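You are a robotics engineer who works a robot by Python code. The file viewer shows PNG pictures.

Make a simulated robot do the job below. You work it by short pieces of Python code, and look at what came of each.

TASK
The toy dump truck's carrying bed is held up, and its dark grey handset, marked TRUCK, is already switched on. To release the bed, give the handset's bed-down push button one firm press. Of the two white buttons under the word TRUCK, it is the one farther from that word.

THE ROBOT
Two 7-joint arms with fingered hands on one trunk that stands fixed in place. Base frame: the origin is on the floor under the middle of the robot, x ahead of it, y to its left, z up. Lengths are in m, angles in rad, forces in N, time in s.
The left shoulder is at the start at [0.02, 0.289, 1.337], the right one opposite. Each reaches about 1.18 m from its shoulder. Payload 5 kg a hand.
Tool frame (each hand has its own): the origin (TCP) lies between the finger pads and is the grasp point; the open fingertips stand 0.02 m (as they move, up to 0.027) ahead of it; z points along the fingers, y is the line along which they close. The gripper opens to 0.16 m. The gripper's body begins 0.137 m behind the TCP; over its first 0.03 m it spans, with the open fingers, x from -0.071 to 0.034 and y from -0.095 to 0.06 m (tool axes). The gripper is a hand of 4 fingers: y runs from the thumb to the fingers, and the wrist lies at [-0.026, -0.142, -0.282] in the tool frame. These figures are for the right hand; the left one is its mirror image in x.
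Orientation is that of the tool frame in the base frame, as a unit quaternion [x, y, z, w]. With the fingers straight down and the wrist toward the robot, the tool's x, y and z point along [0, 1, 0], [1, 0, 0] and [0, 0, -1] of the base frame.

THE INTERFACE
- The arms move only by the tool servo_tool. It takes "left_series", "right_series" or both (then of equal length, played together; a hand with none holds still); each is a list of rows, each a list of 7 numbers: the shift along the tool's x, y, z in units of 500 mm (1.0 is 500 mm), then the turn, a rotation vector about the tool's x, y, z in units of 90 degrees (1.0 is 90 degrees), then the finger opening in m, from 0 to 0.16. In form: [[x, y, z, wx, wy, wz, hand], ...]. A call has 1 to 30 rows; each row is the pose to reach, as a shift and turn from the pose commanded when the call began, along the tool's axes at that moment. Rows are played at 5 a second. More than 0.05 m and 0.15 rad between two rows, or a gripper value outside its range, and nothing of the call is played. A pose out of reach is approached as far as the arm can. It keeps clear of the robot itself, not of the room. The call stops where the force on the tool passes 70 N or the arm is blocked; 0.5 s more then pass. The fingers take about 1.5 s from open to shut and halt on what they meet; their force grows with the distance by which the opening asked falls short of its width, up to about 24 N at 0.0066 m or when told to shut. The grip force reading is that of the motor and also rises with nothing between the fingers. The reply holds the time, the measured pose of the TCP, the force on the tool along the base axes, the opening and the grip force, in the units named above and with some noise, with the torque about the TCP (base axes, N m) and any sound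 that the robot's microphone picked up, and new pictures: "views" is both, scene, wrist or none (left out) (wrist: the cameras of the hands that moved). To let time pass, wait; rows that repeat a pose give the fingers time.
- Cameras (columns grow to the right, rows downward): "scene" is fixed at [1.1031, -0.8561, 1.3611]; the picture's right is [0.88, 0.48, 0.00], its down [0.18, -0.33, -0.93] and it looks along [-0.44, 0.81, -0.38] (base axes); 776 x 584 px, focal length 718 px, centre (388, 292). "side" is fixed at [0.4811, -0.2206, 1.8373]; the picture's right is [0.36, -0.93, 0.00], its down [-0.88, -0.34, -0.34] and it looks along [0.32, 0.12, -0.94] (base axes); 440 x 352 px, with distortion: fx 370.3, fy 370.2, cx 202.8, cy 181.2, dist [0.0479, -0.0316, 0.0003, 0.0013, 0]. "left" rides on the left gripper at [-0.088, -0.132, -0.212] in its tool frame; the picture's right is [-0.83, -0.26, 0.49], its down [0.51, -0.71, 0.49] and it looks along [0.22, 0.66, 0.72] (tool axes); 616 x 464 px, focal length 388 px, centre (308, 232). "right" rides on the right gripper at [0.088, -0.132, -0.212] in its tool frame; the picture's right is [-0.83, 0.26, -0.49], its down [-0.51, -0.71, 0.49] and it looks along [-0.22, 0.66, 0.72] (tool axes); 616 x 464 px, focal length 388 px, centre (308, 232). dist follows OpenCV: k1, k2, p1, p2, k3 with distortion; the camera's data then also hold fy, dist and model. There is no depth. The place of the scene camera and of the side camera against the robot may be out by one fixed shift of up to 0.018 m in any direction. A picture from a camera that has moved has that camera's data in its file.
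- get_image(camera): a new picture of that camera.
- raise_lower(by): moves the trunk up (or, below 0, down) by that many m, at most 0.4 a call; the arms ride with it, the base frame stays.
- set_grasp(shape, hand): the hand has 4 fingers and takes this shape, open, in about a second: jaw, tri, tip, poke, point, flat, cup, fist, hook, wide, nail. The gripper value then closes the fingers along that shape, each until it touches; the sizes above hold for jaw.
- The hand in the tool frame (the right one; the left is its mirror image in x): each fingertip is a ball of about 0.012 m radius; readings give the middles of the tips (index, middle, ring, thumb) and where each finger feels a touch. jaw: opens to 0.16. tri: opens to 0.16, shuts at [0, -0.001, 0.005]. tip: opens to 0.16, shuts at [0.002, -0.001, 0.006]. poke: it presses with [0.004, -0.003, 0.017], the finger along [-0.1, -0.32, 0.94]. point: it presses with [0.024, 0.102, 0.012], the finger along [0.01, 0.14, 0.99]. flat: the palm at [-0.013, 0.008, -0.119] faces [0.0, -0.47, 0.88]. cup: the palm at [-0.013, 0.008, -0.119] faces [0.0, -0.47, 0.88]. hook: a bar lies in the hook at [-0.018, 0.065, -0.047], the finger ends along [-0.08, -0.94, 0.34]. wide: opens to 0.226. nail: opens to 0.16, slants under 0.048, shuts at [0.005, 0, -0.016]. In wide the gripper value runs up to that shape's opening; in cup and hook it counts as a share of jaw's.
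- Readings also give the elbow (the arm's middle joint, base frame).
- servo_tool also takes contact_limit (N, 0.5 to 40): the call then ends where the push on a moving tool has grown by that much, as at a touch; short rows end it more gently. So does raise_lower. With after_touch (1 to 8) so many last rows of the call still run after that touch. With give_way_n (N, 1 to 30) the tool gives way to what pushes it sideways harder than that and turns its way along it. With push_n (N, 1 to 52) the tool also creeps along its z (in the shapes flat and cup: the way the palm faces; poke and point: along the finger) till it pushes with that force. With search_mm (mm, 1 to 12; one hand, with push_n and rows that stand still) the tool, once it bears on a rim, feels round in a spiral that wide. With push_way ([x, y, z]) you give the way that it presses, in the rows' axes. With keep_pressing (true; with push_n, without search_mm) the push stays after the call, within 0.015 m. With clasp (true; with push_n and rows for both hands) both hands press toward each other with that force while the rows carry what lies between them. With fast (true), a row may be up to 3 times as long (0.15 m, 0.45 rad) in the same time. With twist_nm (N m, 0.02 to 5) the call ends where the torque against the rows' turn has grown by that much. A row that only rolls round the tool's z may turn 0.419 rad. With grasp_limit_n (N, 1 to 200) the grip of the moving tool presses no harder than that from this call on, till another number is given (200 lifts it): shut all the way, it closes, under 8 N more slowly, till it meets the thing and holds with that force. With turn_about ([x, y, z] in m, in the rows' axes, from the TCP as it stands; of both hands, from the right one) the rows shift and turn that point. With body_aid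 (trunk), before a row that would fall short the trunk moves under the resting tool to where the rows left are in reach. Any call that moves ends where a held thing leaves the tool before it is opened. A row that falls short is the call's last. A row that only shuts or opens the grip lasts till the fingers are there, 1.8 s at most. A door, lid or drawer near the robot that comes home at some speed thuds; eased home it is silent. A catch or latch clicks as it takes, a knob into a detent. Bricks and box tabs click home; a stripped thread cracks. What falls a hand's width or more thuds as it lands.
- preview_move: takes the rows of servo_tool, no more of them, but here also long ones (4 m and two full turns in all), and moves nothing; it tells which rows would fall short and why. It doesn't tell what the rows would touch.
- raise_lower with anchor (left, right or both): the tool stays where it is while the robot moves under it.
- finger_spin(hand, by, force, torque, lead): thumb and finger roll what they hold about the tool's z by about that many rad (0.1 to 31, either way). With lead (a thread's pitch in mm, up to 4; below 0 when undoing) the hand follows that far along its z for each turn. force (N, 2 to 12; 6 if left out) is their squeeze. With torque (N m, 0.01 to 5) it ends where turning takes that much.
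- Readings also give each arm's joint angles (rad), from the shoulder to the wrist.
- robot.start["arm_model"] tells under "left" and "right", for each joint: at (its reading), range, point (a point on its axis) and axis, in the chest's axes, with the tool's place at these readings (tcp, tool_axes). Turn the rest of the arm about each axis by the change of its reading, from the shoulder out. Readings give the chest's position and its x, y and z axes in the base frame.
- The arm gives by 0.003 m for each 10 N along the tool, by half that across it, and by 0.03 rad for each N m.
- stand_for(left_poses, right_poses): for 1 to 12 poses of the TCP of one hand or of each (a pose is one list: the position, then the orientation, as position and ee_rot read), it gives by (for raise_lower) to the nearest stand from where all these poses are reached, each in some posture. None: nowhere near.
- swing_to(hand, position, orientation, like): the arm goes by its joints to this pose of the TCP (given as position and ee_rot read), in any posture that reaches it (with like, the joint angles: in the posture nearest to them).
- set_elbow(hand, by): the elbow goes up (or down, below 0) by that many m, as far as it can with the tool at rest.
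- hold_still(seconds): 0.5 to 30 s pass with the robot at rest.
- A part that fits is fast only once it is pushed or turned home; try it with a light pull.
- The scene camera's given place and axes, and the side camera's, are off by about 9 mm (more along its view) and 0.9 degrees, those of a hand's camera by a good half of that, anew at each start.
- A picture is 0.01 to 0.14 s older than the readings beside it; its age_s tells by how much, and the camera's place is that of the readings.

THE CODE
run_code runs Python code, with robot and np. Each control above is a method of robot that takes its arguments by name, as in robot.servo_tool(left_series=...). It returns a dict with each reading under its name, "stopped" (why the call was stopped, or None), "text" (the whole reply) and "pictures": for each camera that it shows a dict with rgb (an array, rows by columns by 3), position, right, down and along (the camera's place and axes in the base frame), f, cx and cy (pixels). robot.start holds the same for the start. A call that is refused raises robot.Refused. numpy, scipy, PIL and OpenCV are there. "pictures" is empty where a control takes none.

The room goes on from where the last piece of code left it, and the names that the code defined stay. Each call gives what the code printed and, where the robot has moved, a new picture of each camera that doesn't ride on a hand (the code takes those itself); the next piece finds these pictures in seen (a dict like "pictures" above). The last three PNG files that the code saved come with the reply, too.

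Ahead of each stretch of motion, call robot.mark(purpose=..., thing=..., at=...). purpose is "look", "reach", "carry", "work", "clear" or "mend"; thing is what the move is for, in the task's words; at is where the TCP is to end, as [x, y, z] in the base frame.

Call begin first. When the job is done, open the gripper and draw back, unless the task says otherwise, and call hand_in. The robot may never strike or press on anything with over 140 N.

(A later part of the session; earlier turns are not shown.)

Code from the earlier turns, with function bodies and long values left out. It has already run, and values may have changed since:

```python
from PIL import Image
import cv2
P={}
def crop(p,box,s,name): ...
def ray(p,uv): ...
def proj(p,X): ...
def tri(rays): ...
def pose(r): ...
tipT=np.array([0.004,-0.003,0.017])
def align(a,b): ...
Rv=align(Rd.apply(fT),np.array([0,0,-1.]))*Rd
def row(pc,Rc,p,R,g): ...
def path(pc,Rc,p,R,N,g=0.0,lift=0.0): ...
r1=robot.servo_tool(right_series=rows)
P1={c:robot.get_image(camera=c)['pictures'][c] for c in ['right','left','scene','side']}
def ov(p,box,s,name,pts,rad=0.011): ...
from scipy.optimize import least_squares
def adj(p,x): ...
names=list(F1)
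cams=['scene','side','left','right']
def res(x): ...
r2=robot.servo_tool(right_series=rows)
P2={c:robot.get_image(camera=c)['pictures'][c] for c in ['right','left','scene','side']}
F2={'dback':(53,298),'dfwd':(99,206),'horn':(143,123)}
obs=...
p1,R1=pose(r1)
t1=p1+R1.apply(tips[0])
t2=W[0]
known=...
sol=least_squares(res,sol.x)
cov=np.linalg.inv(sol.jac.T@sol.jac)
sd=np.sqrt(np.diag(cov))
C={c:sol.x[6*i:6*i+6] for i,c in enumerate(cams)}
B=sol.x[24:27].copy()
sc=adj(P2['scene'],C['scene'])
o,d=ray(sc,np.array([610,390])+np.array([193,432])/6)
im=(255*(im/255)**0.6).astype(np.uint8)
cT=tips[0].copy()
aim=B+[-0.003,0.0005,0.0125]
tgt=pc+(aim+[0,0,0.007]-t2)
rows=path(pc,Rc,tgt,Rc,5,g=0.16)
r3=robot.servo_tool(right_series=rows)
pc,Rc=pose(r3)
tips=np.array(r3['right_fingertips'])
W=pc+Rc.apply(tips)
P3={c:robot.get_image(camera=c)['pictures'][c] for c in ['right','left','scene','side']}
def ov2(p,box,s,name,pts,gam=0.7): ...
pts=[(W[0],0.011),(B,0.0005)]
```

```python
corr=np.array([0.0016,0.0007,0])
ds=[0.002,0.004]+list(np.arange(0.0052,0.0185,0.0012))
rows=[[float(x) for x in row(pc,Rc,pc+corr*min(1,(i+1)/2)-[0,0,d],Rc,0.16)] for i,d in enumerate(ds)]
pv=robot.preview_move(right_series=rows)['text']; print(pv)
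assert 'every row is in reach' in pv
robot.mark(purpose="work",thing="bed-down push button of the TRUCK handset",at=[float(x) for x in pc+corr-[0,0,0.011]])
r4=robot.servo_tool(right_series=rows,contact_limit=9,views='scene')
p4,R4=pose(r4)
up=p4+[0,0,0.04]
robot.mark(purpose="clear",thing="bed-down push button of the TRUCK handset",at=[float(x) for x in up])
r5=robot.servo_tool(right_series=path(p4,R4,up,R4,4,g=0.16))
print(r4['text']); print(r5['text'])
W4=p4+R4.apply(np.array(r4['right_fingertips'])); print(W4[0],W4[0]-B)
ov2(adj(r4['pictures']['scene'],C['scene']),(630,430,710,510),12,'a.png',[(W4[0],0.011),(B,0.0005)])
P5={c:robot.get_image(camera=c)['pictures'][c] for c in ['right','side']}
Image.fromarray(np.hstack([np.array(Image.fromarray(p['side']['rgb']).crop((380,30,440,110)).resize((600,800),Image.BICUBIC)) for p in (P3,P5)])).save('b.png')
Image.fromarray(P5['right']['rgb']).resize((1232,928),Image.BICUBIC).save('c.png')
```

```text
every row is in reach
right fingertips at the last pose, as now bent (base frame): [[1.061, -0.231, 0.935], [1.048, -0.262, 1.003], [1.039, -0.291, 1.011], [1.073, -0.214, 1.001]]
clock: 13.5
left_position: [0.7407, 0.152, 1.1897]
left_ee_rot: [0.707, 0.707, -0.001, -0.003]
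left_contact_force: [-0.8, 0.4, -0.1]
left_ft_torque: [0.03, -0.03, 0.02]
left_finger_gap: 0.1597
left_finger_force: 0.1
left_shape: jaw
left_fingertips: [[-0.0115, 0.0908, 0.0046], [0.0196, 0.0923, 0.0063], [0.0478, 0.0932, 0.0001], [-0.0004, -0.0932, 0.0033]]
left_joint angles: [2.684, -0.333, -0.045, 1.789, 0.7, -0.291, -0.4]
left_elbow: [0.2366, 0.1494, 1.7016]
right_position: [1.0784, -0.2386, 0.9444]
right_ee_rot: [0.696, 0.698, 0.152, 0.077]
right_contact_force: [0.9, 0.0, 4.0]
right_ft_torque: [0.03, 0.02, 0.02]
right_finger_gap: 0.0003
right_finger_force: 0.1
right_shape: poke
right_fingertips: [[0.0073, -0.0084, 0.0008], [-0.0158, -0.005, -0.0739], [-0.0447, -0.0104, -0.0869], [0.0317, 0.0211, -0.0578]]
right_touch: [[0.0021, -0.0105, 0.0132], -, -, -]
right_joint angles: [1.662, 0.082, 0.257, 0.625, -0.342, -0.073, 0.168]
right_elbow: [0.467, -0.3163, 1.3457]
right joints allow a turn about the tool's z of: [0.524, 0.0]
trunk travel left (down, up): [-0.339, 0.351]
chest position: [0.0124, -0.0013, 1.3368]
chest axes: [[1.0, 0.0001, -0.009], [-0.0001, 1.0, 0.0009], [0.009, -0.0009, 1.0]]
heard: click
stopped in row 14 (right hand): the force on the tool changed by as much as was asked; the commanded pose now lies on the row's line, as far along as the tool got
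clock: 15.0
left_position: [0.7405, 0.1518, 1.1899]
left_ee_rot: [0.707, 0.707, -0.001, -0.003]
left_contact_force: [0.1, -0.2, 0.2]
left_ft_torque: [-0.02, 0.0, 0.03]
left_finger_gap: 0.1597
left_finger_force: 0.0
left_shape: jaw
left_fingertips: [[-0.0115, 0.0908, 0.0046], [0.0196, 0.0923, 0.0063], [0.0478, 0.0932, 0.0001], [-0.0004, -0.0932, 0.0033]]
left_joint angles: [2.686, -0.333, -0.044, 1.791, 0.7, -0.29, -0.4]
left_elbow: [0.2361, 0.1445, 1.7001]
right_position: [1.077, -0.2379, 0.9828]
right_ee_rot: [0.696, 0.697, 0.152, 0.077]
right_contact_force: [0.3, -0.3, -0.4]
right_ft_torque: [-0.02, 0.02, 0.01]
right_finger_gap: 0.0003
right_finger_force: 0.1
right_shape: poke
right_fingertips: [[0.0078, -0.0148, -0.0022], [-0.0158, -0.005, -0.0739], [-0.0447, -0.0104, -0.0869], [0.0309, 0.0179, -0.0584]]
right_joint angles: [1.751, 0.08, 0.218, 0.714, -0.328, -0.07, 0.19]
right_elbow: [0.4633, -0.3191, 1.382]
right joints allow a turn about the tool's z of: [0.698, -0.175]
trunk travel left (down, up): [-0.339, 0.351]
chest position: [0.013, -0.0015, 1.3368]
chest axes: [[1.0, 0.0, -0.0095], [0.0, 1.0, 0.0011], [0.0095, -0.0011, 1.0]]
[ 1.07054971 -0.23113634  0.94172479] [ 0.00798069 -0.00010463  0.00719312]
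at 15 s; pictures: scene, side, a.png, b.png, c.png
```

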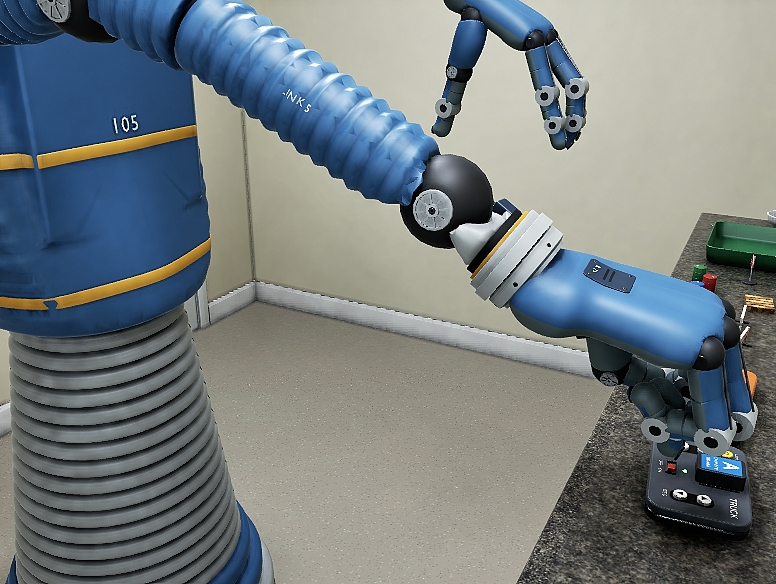

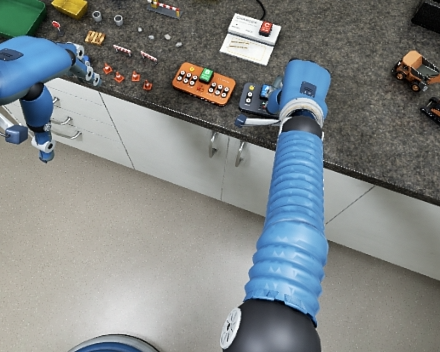

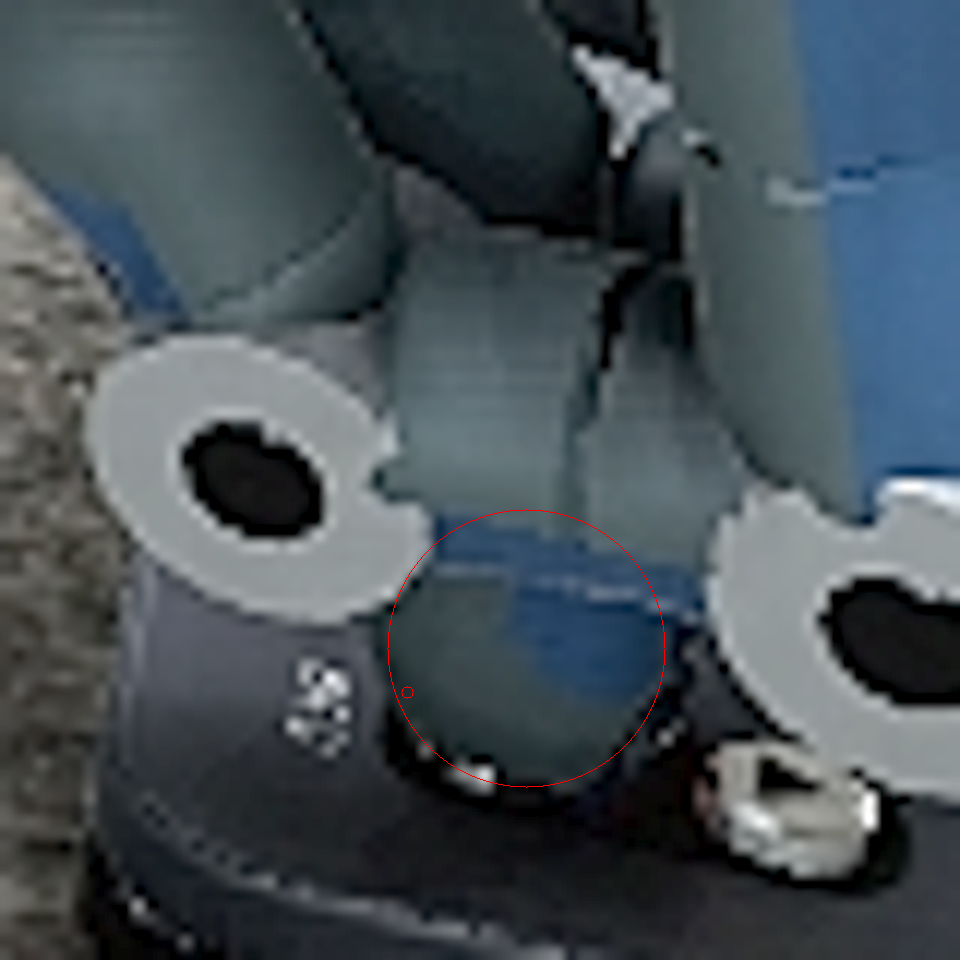

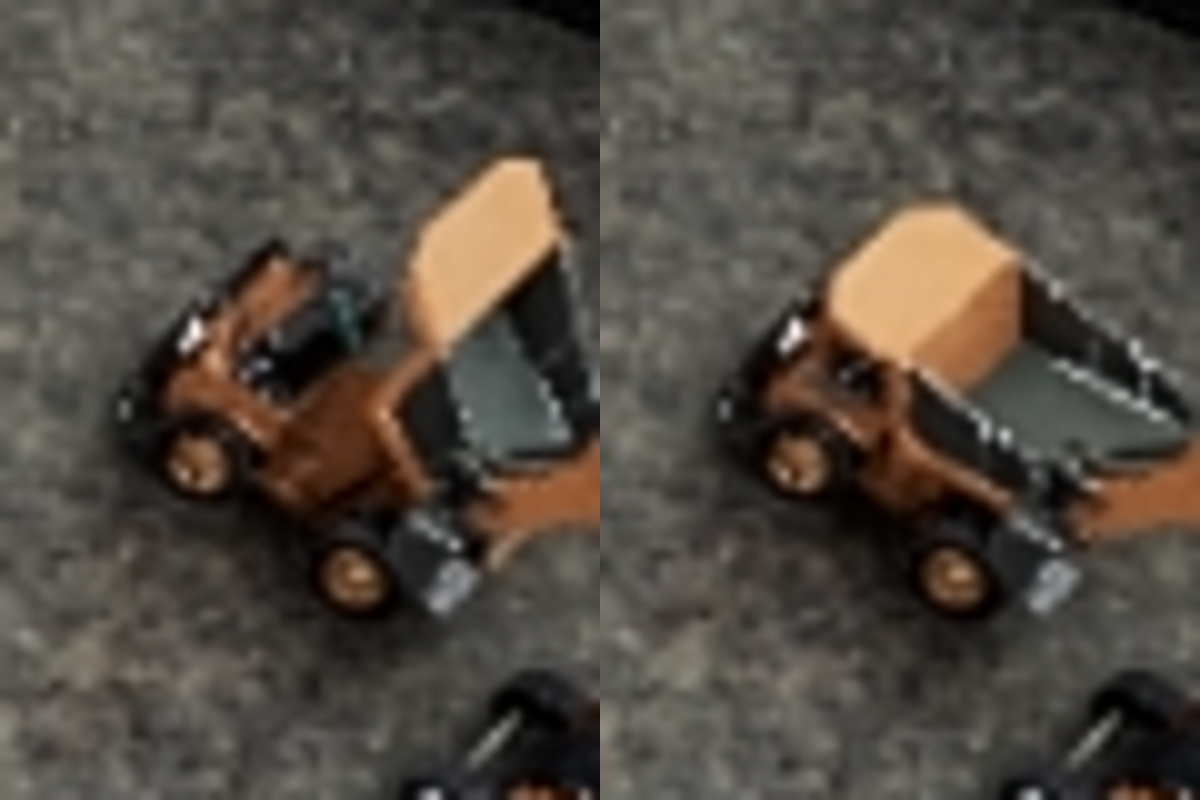

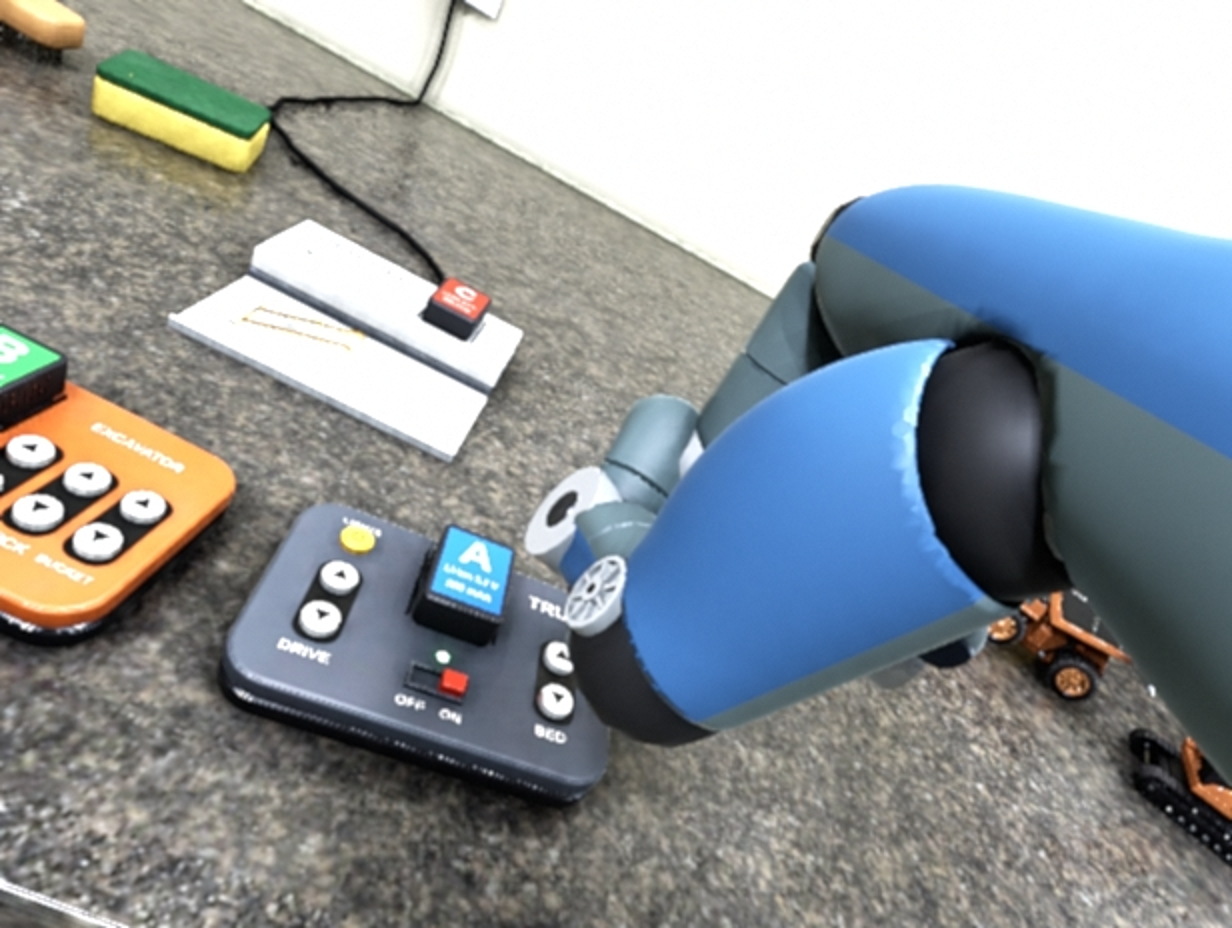

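```python
p5,R5=pose(r5)
back=np.array([0.84,-0.31,1.13])
rows=path(p5,R5,back,R5,10,g=0.16,lift=0.025)
pv=robot.preview_move(right_series=rows)['text']; print(pv)
assert 'every row is in reach' in pv
robot.mark(purpose="clear",thing="bed-down push button of the TRUCK handset",at=[float(x) for x in back])
r6=robot.servo_tool(right_series=rows)
print(r6['stopped'],r6['right_position'])
r7=robot.set_grasp(shape='jaw',hand='right')
print(r7['text'])
P7={c:robot.get_image(camera=c)['pictures'][c] for c in ['right','left','scene','side']}
def pair(a,b,box,s,name):
    Image.fromarray(np.hstack([np.array(Image.fromarray(p['rgb']).crop(box).resize(((box[2]-box[0])*s,(box[3]-box[1])*s),Image.BICUBIC)) for p in (a,b)])).save(name)
pair(P['scene'],P7['scene'],(610,340,776,550),4,'a.png')
pair(P['side'],P7['side'],(380,30,440,110),10,'b.png')
Image.fromarray(P7['right']['rgb']).resize((1232,928),Image.BICUBIC).save('c.png')
```

```text
every row is in reach
right fingertips at the last pose, as now bent (base frame): [[0.824, -0.301, 1.127], [0.811, -0.333, 1.196], [0.801, -0.362, 1.203], [0.837, -0.285, 1.193]]
None [0.8405, -0.3072, 1.1316]
clock: 18.5
left_position: [0.7404, 0.1516, 1.1899]
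left_ee_rot: [0.707, 0.707, 0.0, -0.002]
left_contact_force: [-0.6, 0.4, -0.3]
left_ft_torque: [0.0, 0.0, 0.02]
left_finger_gap: 0.1597
left_finger_force: 0.1
left_shape: jaw
left_fingertips: [[-0.0115, 0.0908, 0.0046], [0.0196, 0.0923, 0.0063], [0.0478, 0.0932, 0.0001], [-0.0004, -0.0932, 0.0033]]
left_joint angles: [2.681, -0.332, -0.045, 1.785, 0.7, -0.291, -0.4]
left_elbow: [0.237, 0.1449, 1.7009]
right_position: [0.8405, -0.3072, 1.1316]
right_ee_rot: [0.696, 0.697, 0.152, 0.08]
right_contact_force: [-0.6, 0.8, 0.5]
right_ft_torque: [-0.01, -0.06, 0.02]
right_finger_gap: 0.1446
right_finger_force: 0.1
right_shape: jaw
right_fingertips: [[0.0098, 0.086, 0.0074], [-0.0186, 0.0825, 0.0059], [-0.05, 0.0855, 0.0021], [0.002, -0.0868, 0.0053]]
right_joint angles: [2.464, 0.175, -0.005, 1.803, -0.291, 0.321, 0.175]
right_elbow: [0.3231, -0.3662, 1.6585]
trunk travel left (down, up): [-0.339, 0.351]
chest position: [0.012, -0.0031, 1.3363]
chest axes: [[1.0, 0.0, -0.0081], [0.0, 1.0, 0.0016], [0.0081, -0.0016, 1.0]]
at 19 s; pictures: scene, side, a.png, b.png, c.png
```

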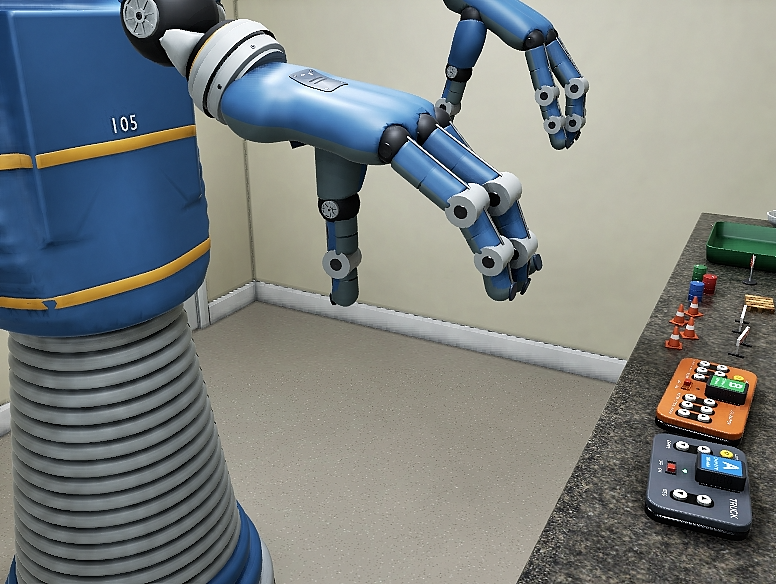

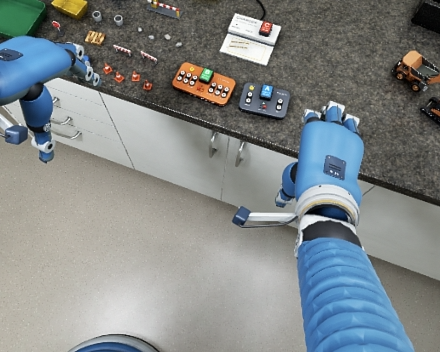

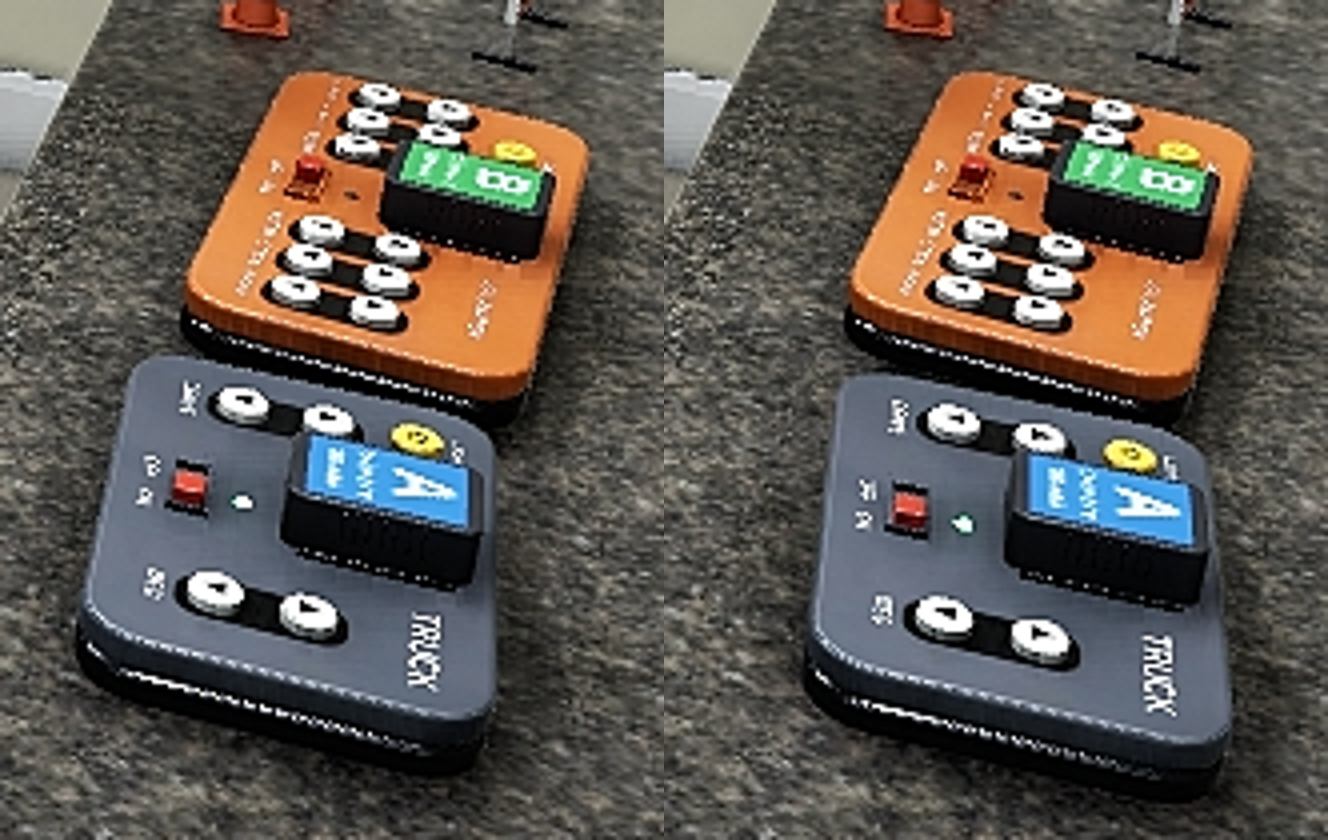

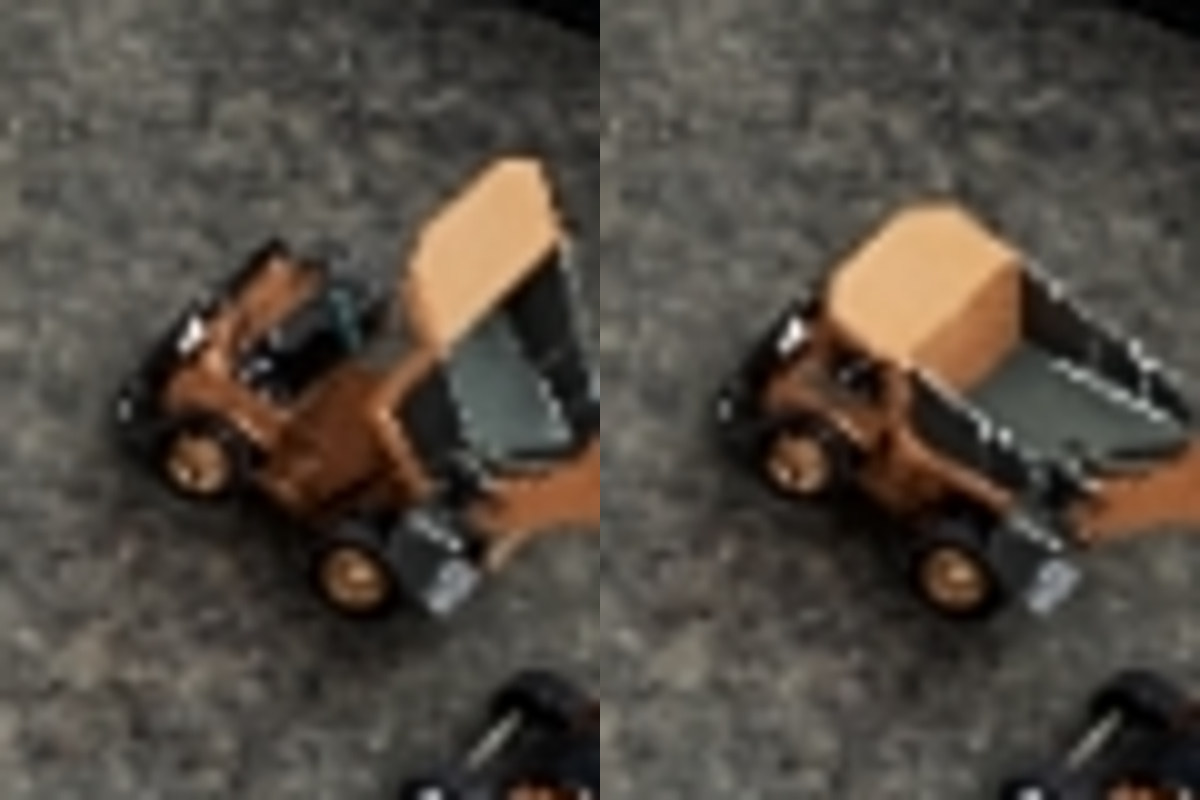

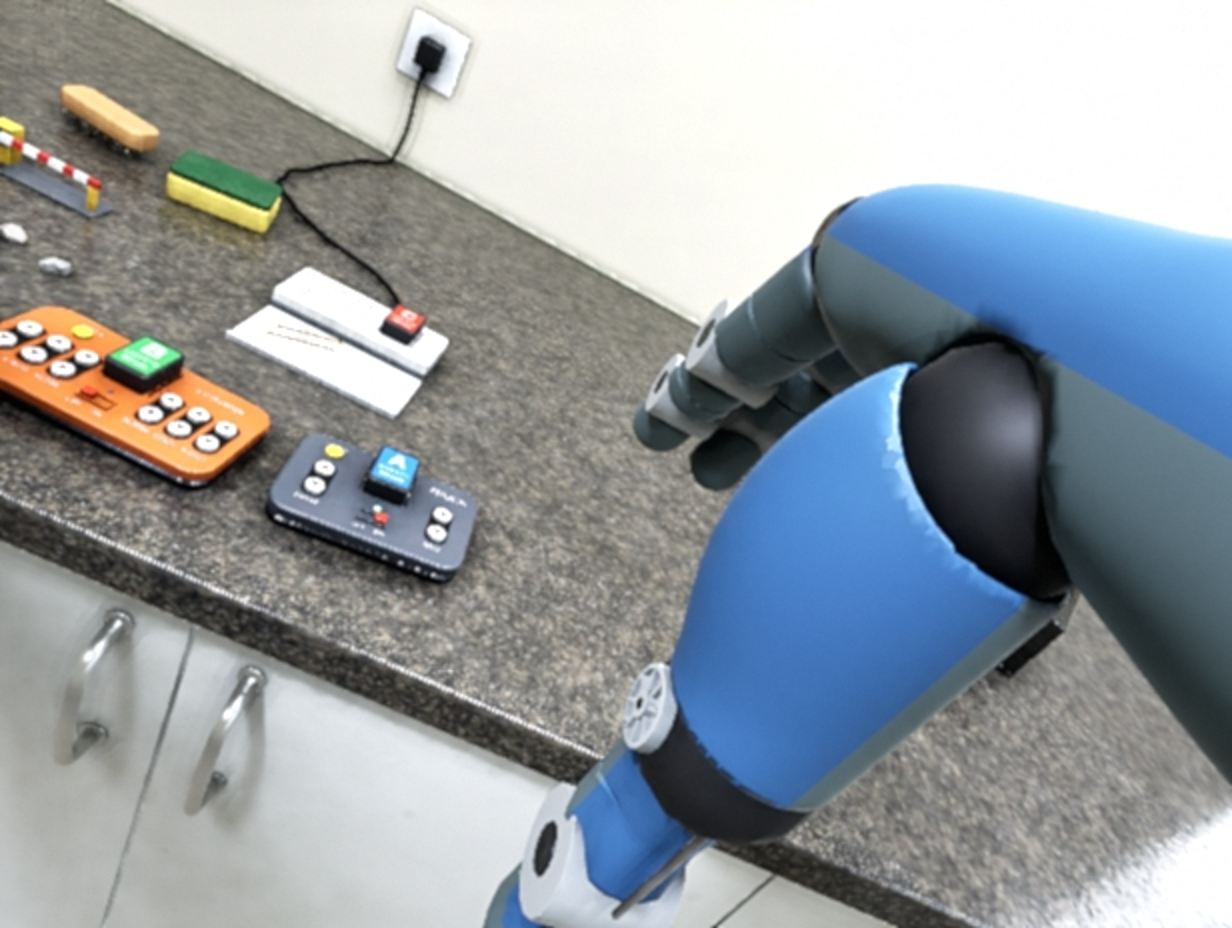

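```python
sc=adj(P7['scene'],C['scene'])
def onz(uv,z=0.9345):
    o,d=ray(sc,np.array([610,340])+np.array(uv)/4); return o+d*(z-o[2])/d[2]
a0,b0=onz((216,590)),onz((243,402)); a1,b1=onz((944-664,614)),onz((953-664,421))
print(a1-a0,b1-b0,np.degrees(np.arctan2(*(b1-a1)[1::-1])-np.arctan2(*(b0-a0)[1::-1])))
```

```text
[ 0.01474617 -0.00224703  0.        ] [ 0.01195186 -0.0034929   0.        ] 1.912858470113779
at 19 s; pictures: none, as the robot has not moved
```

Request:
hand_in()

```text
Handed in.
```

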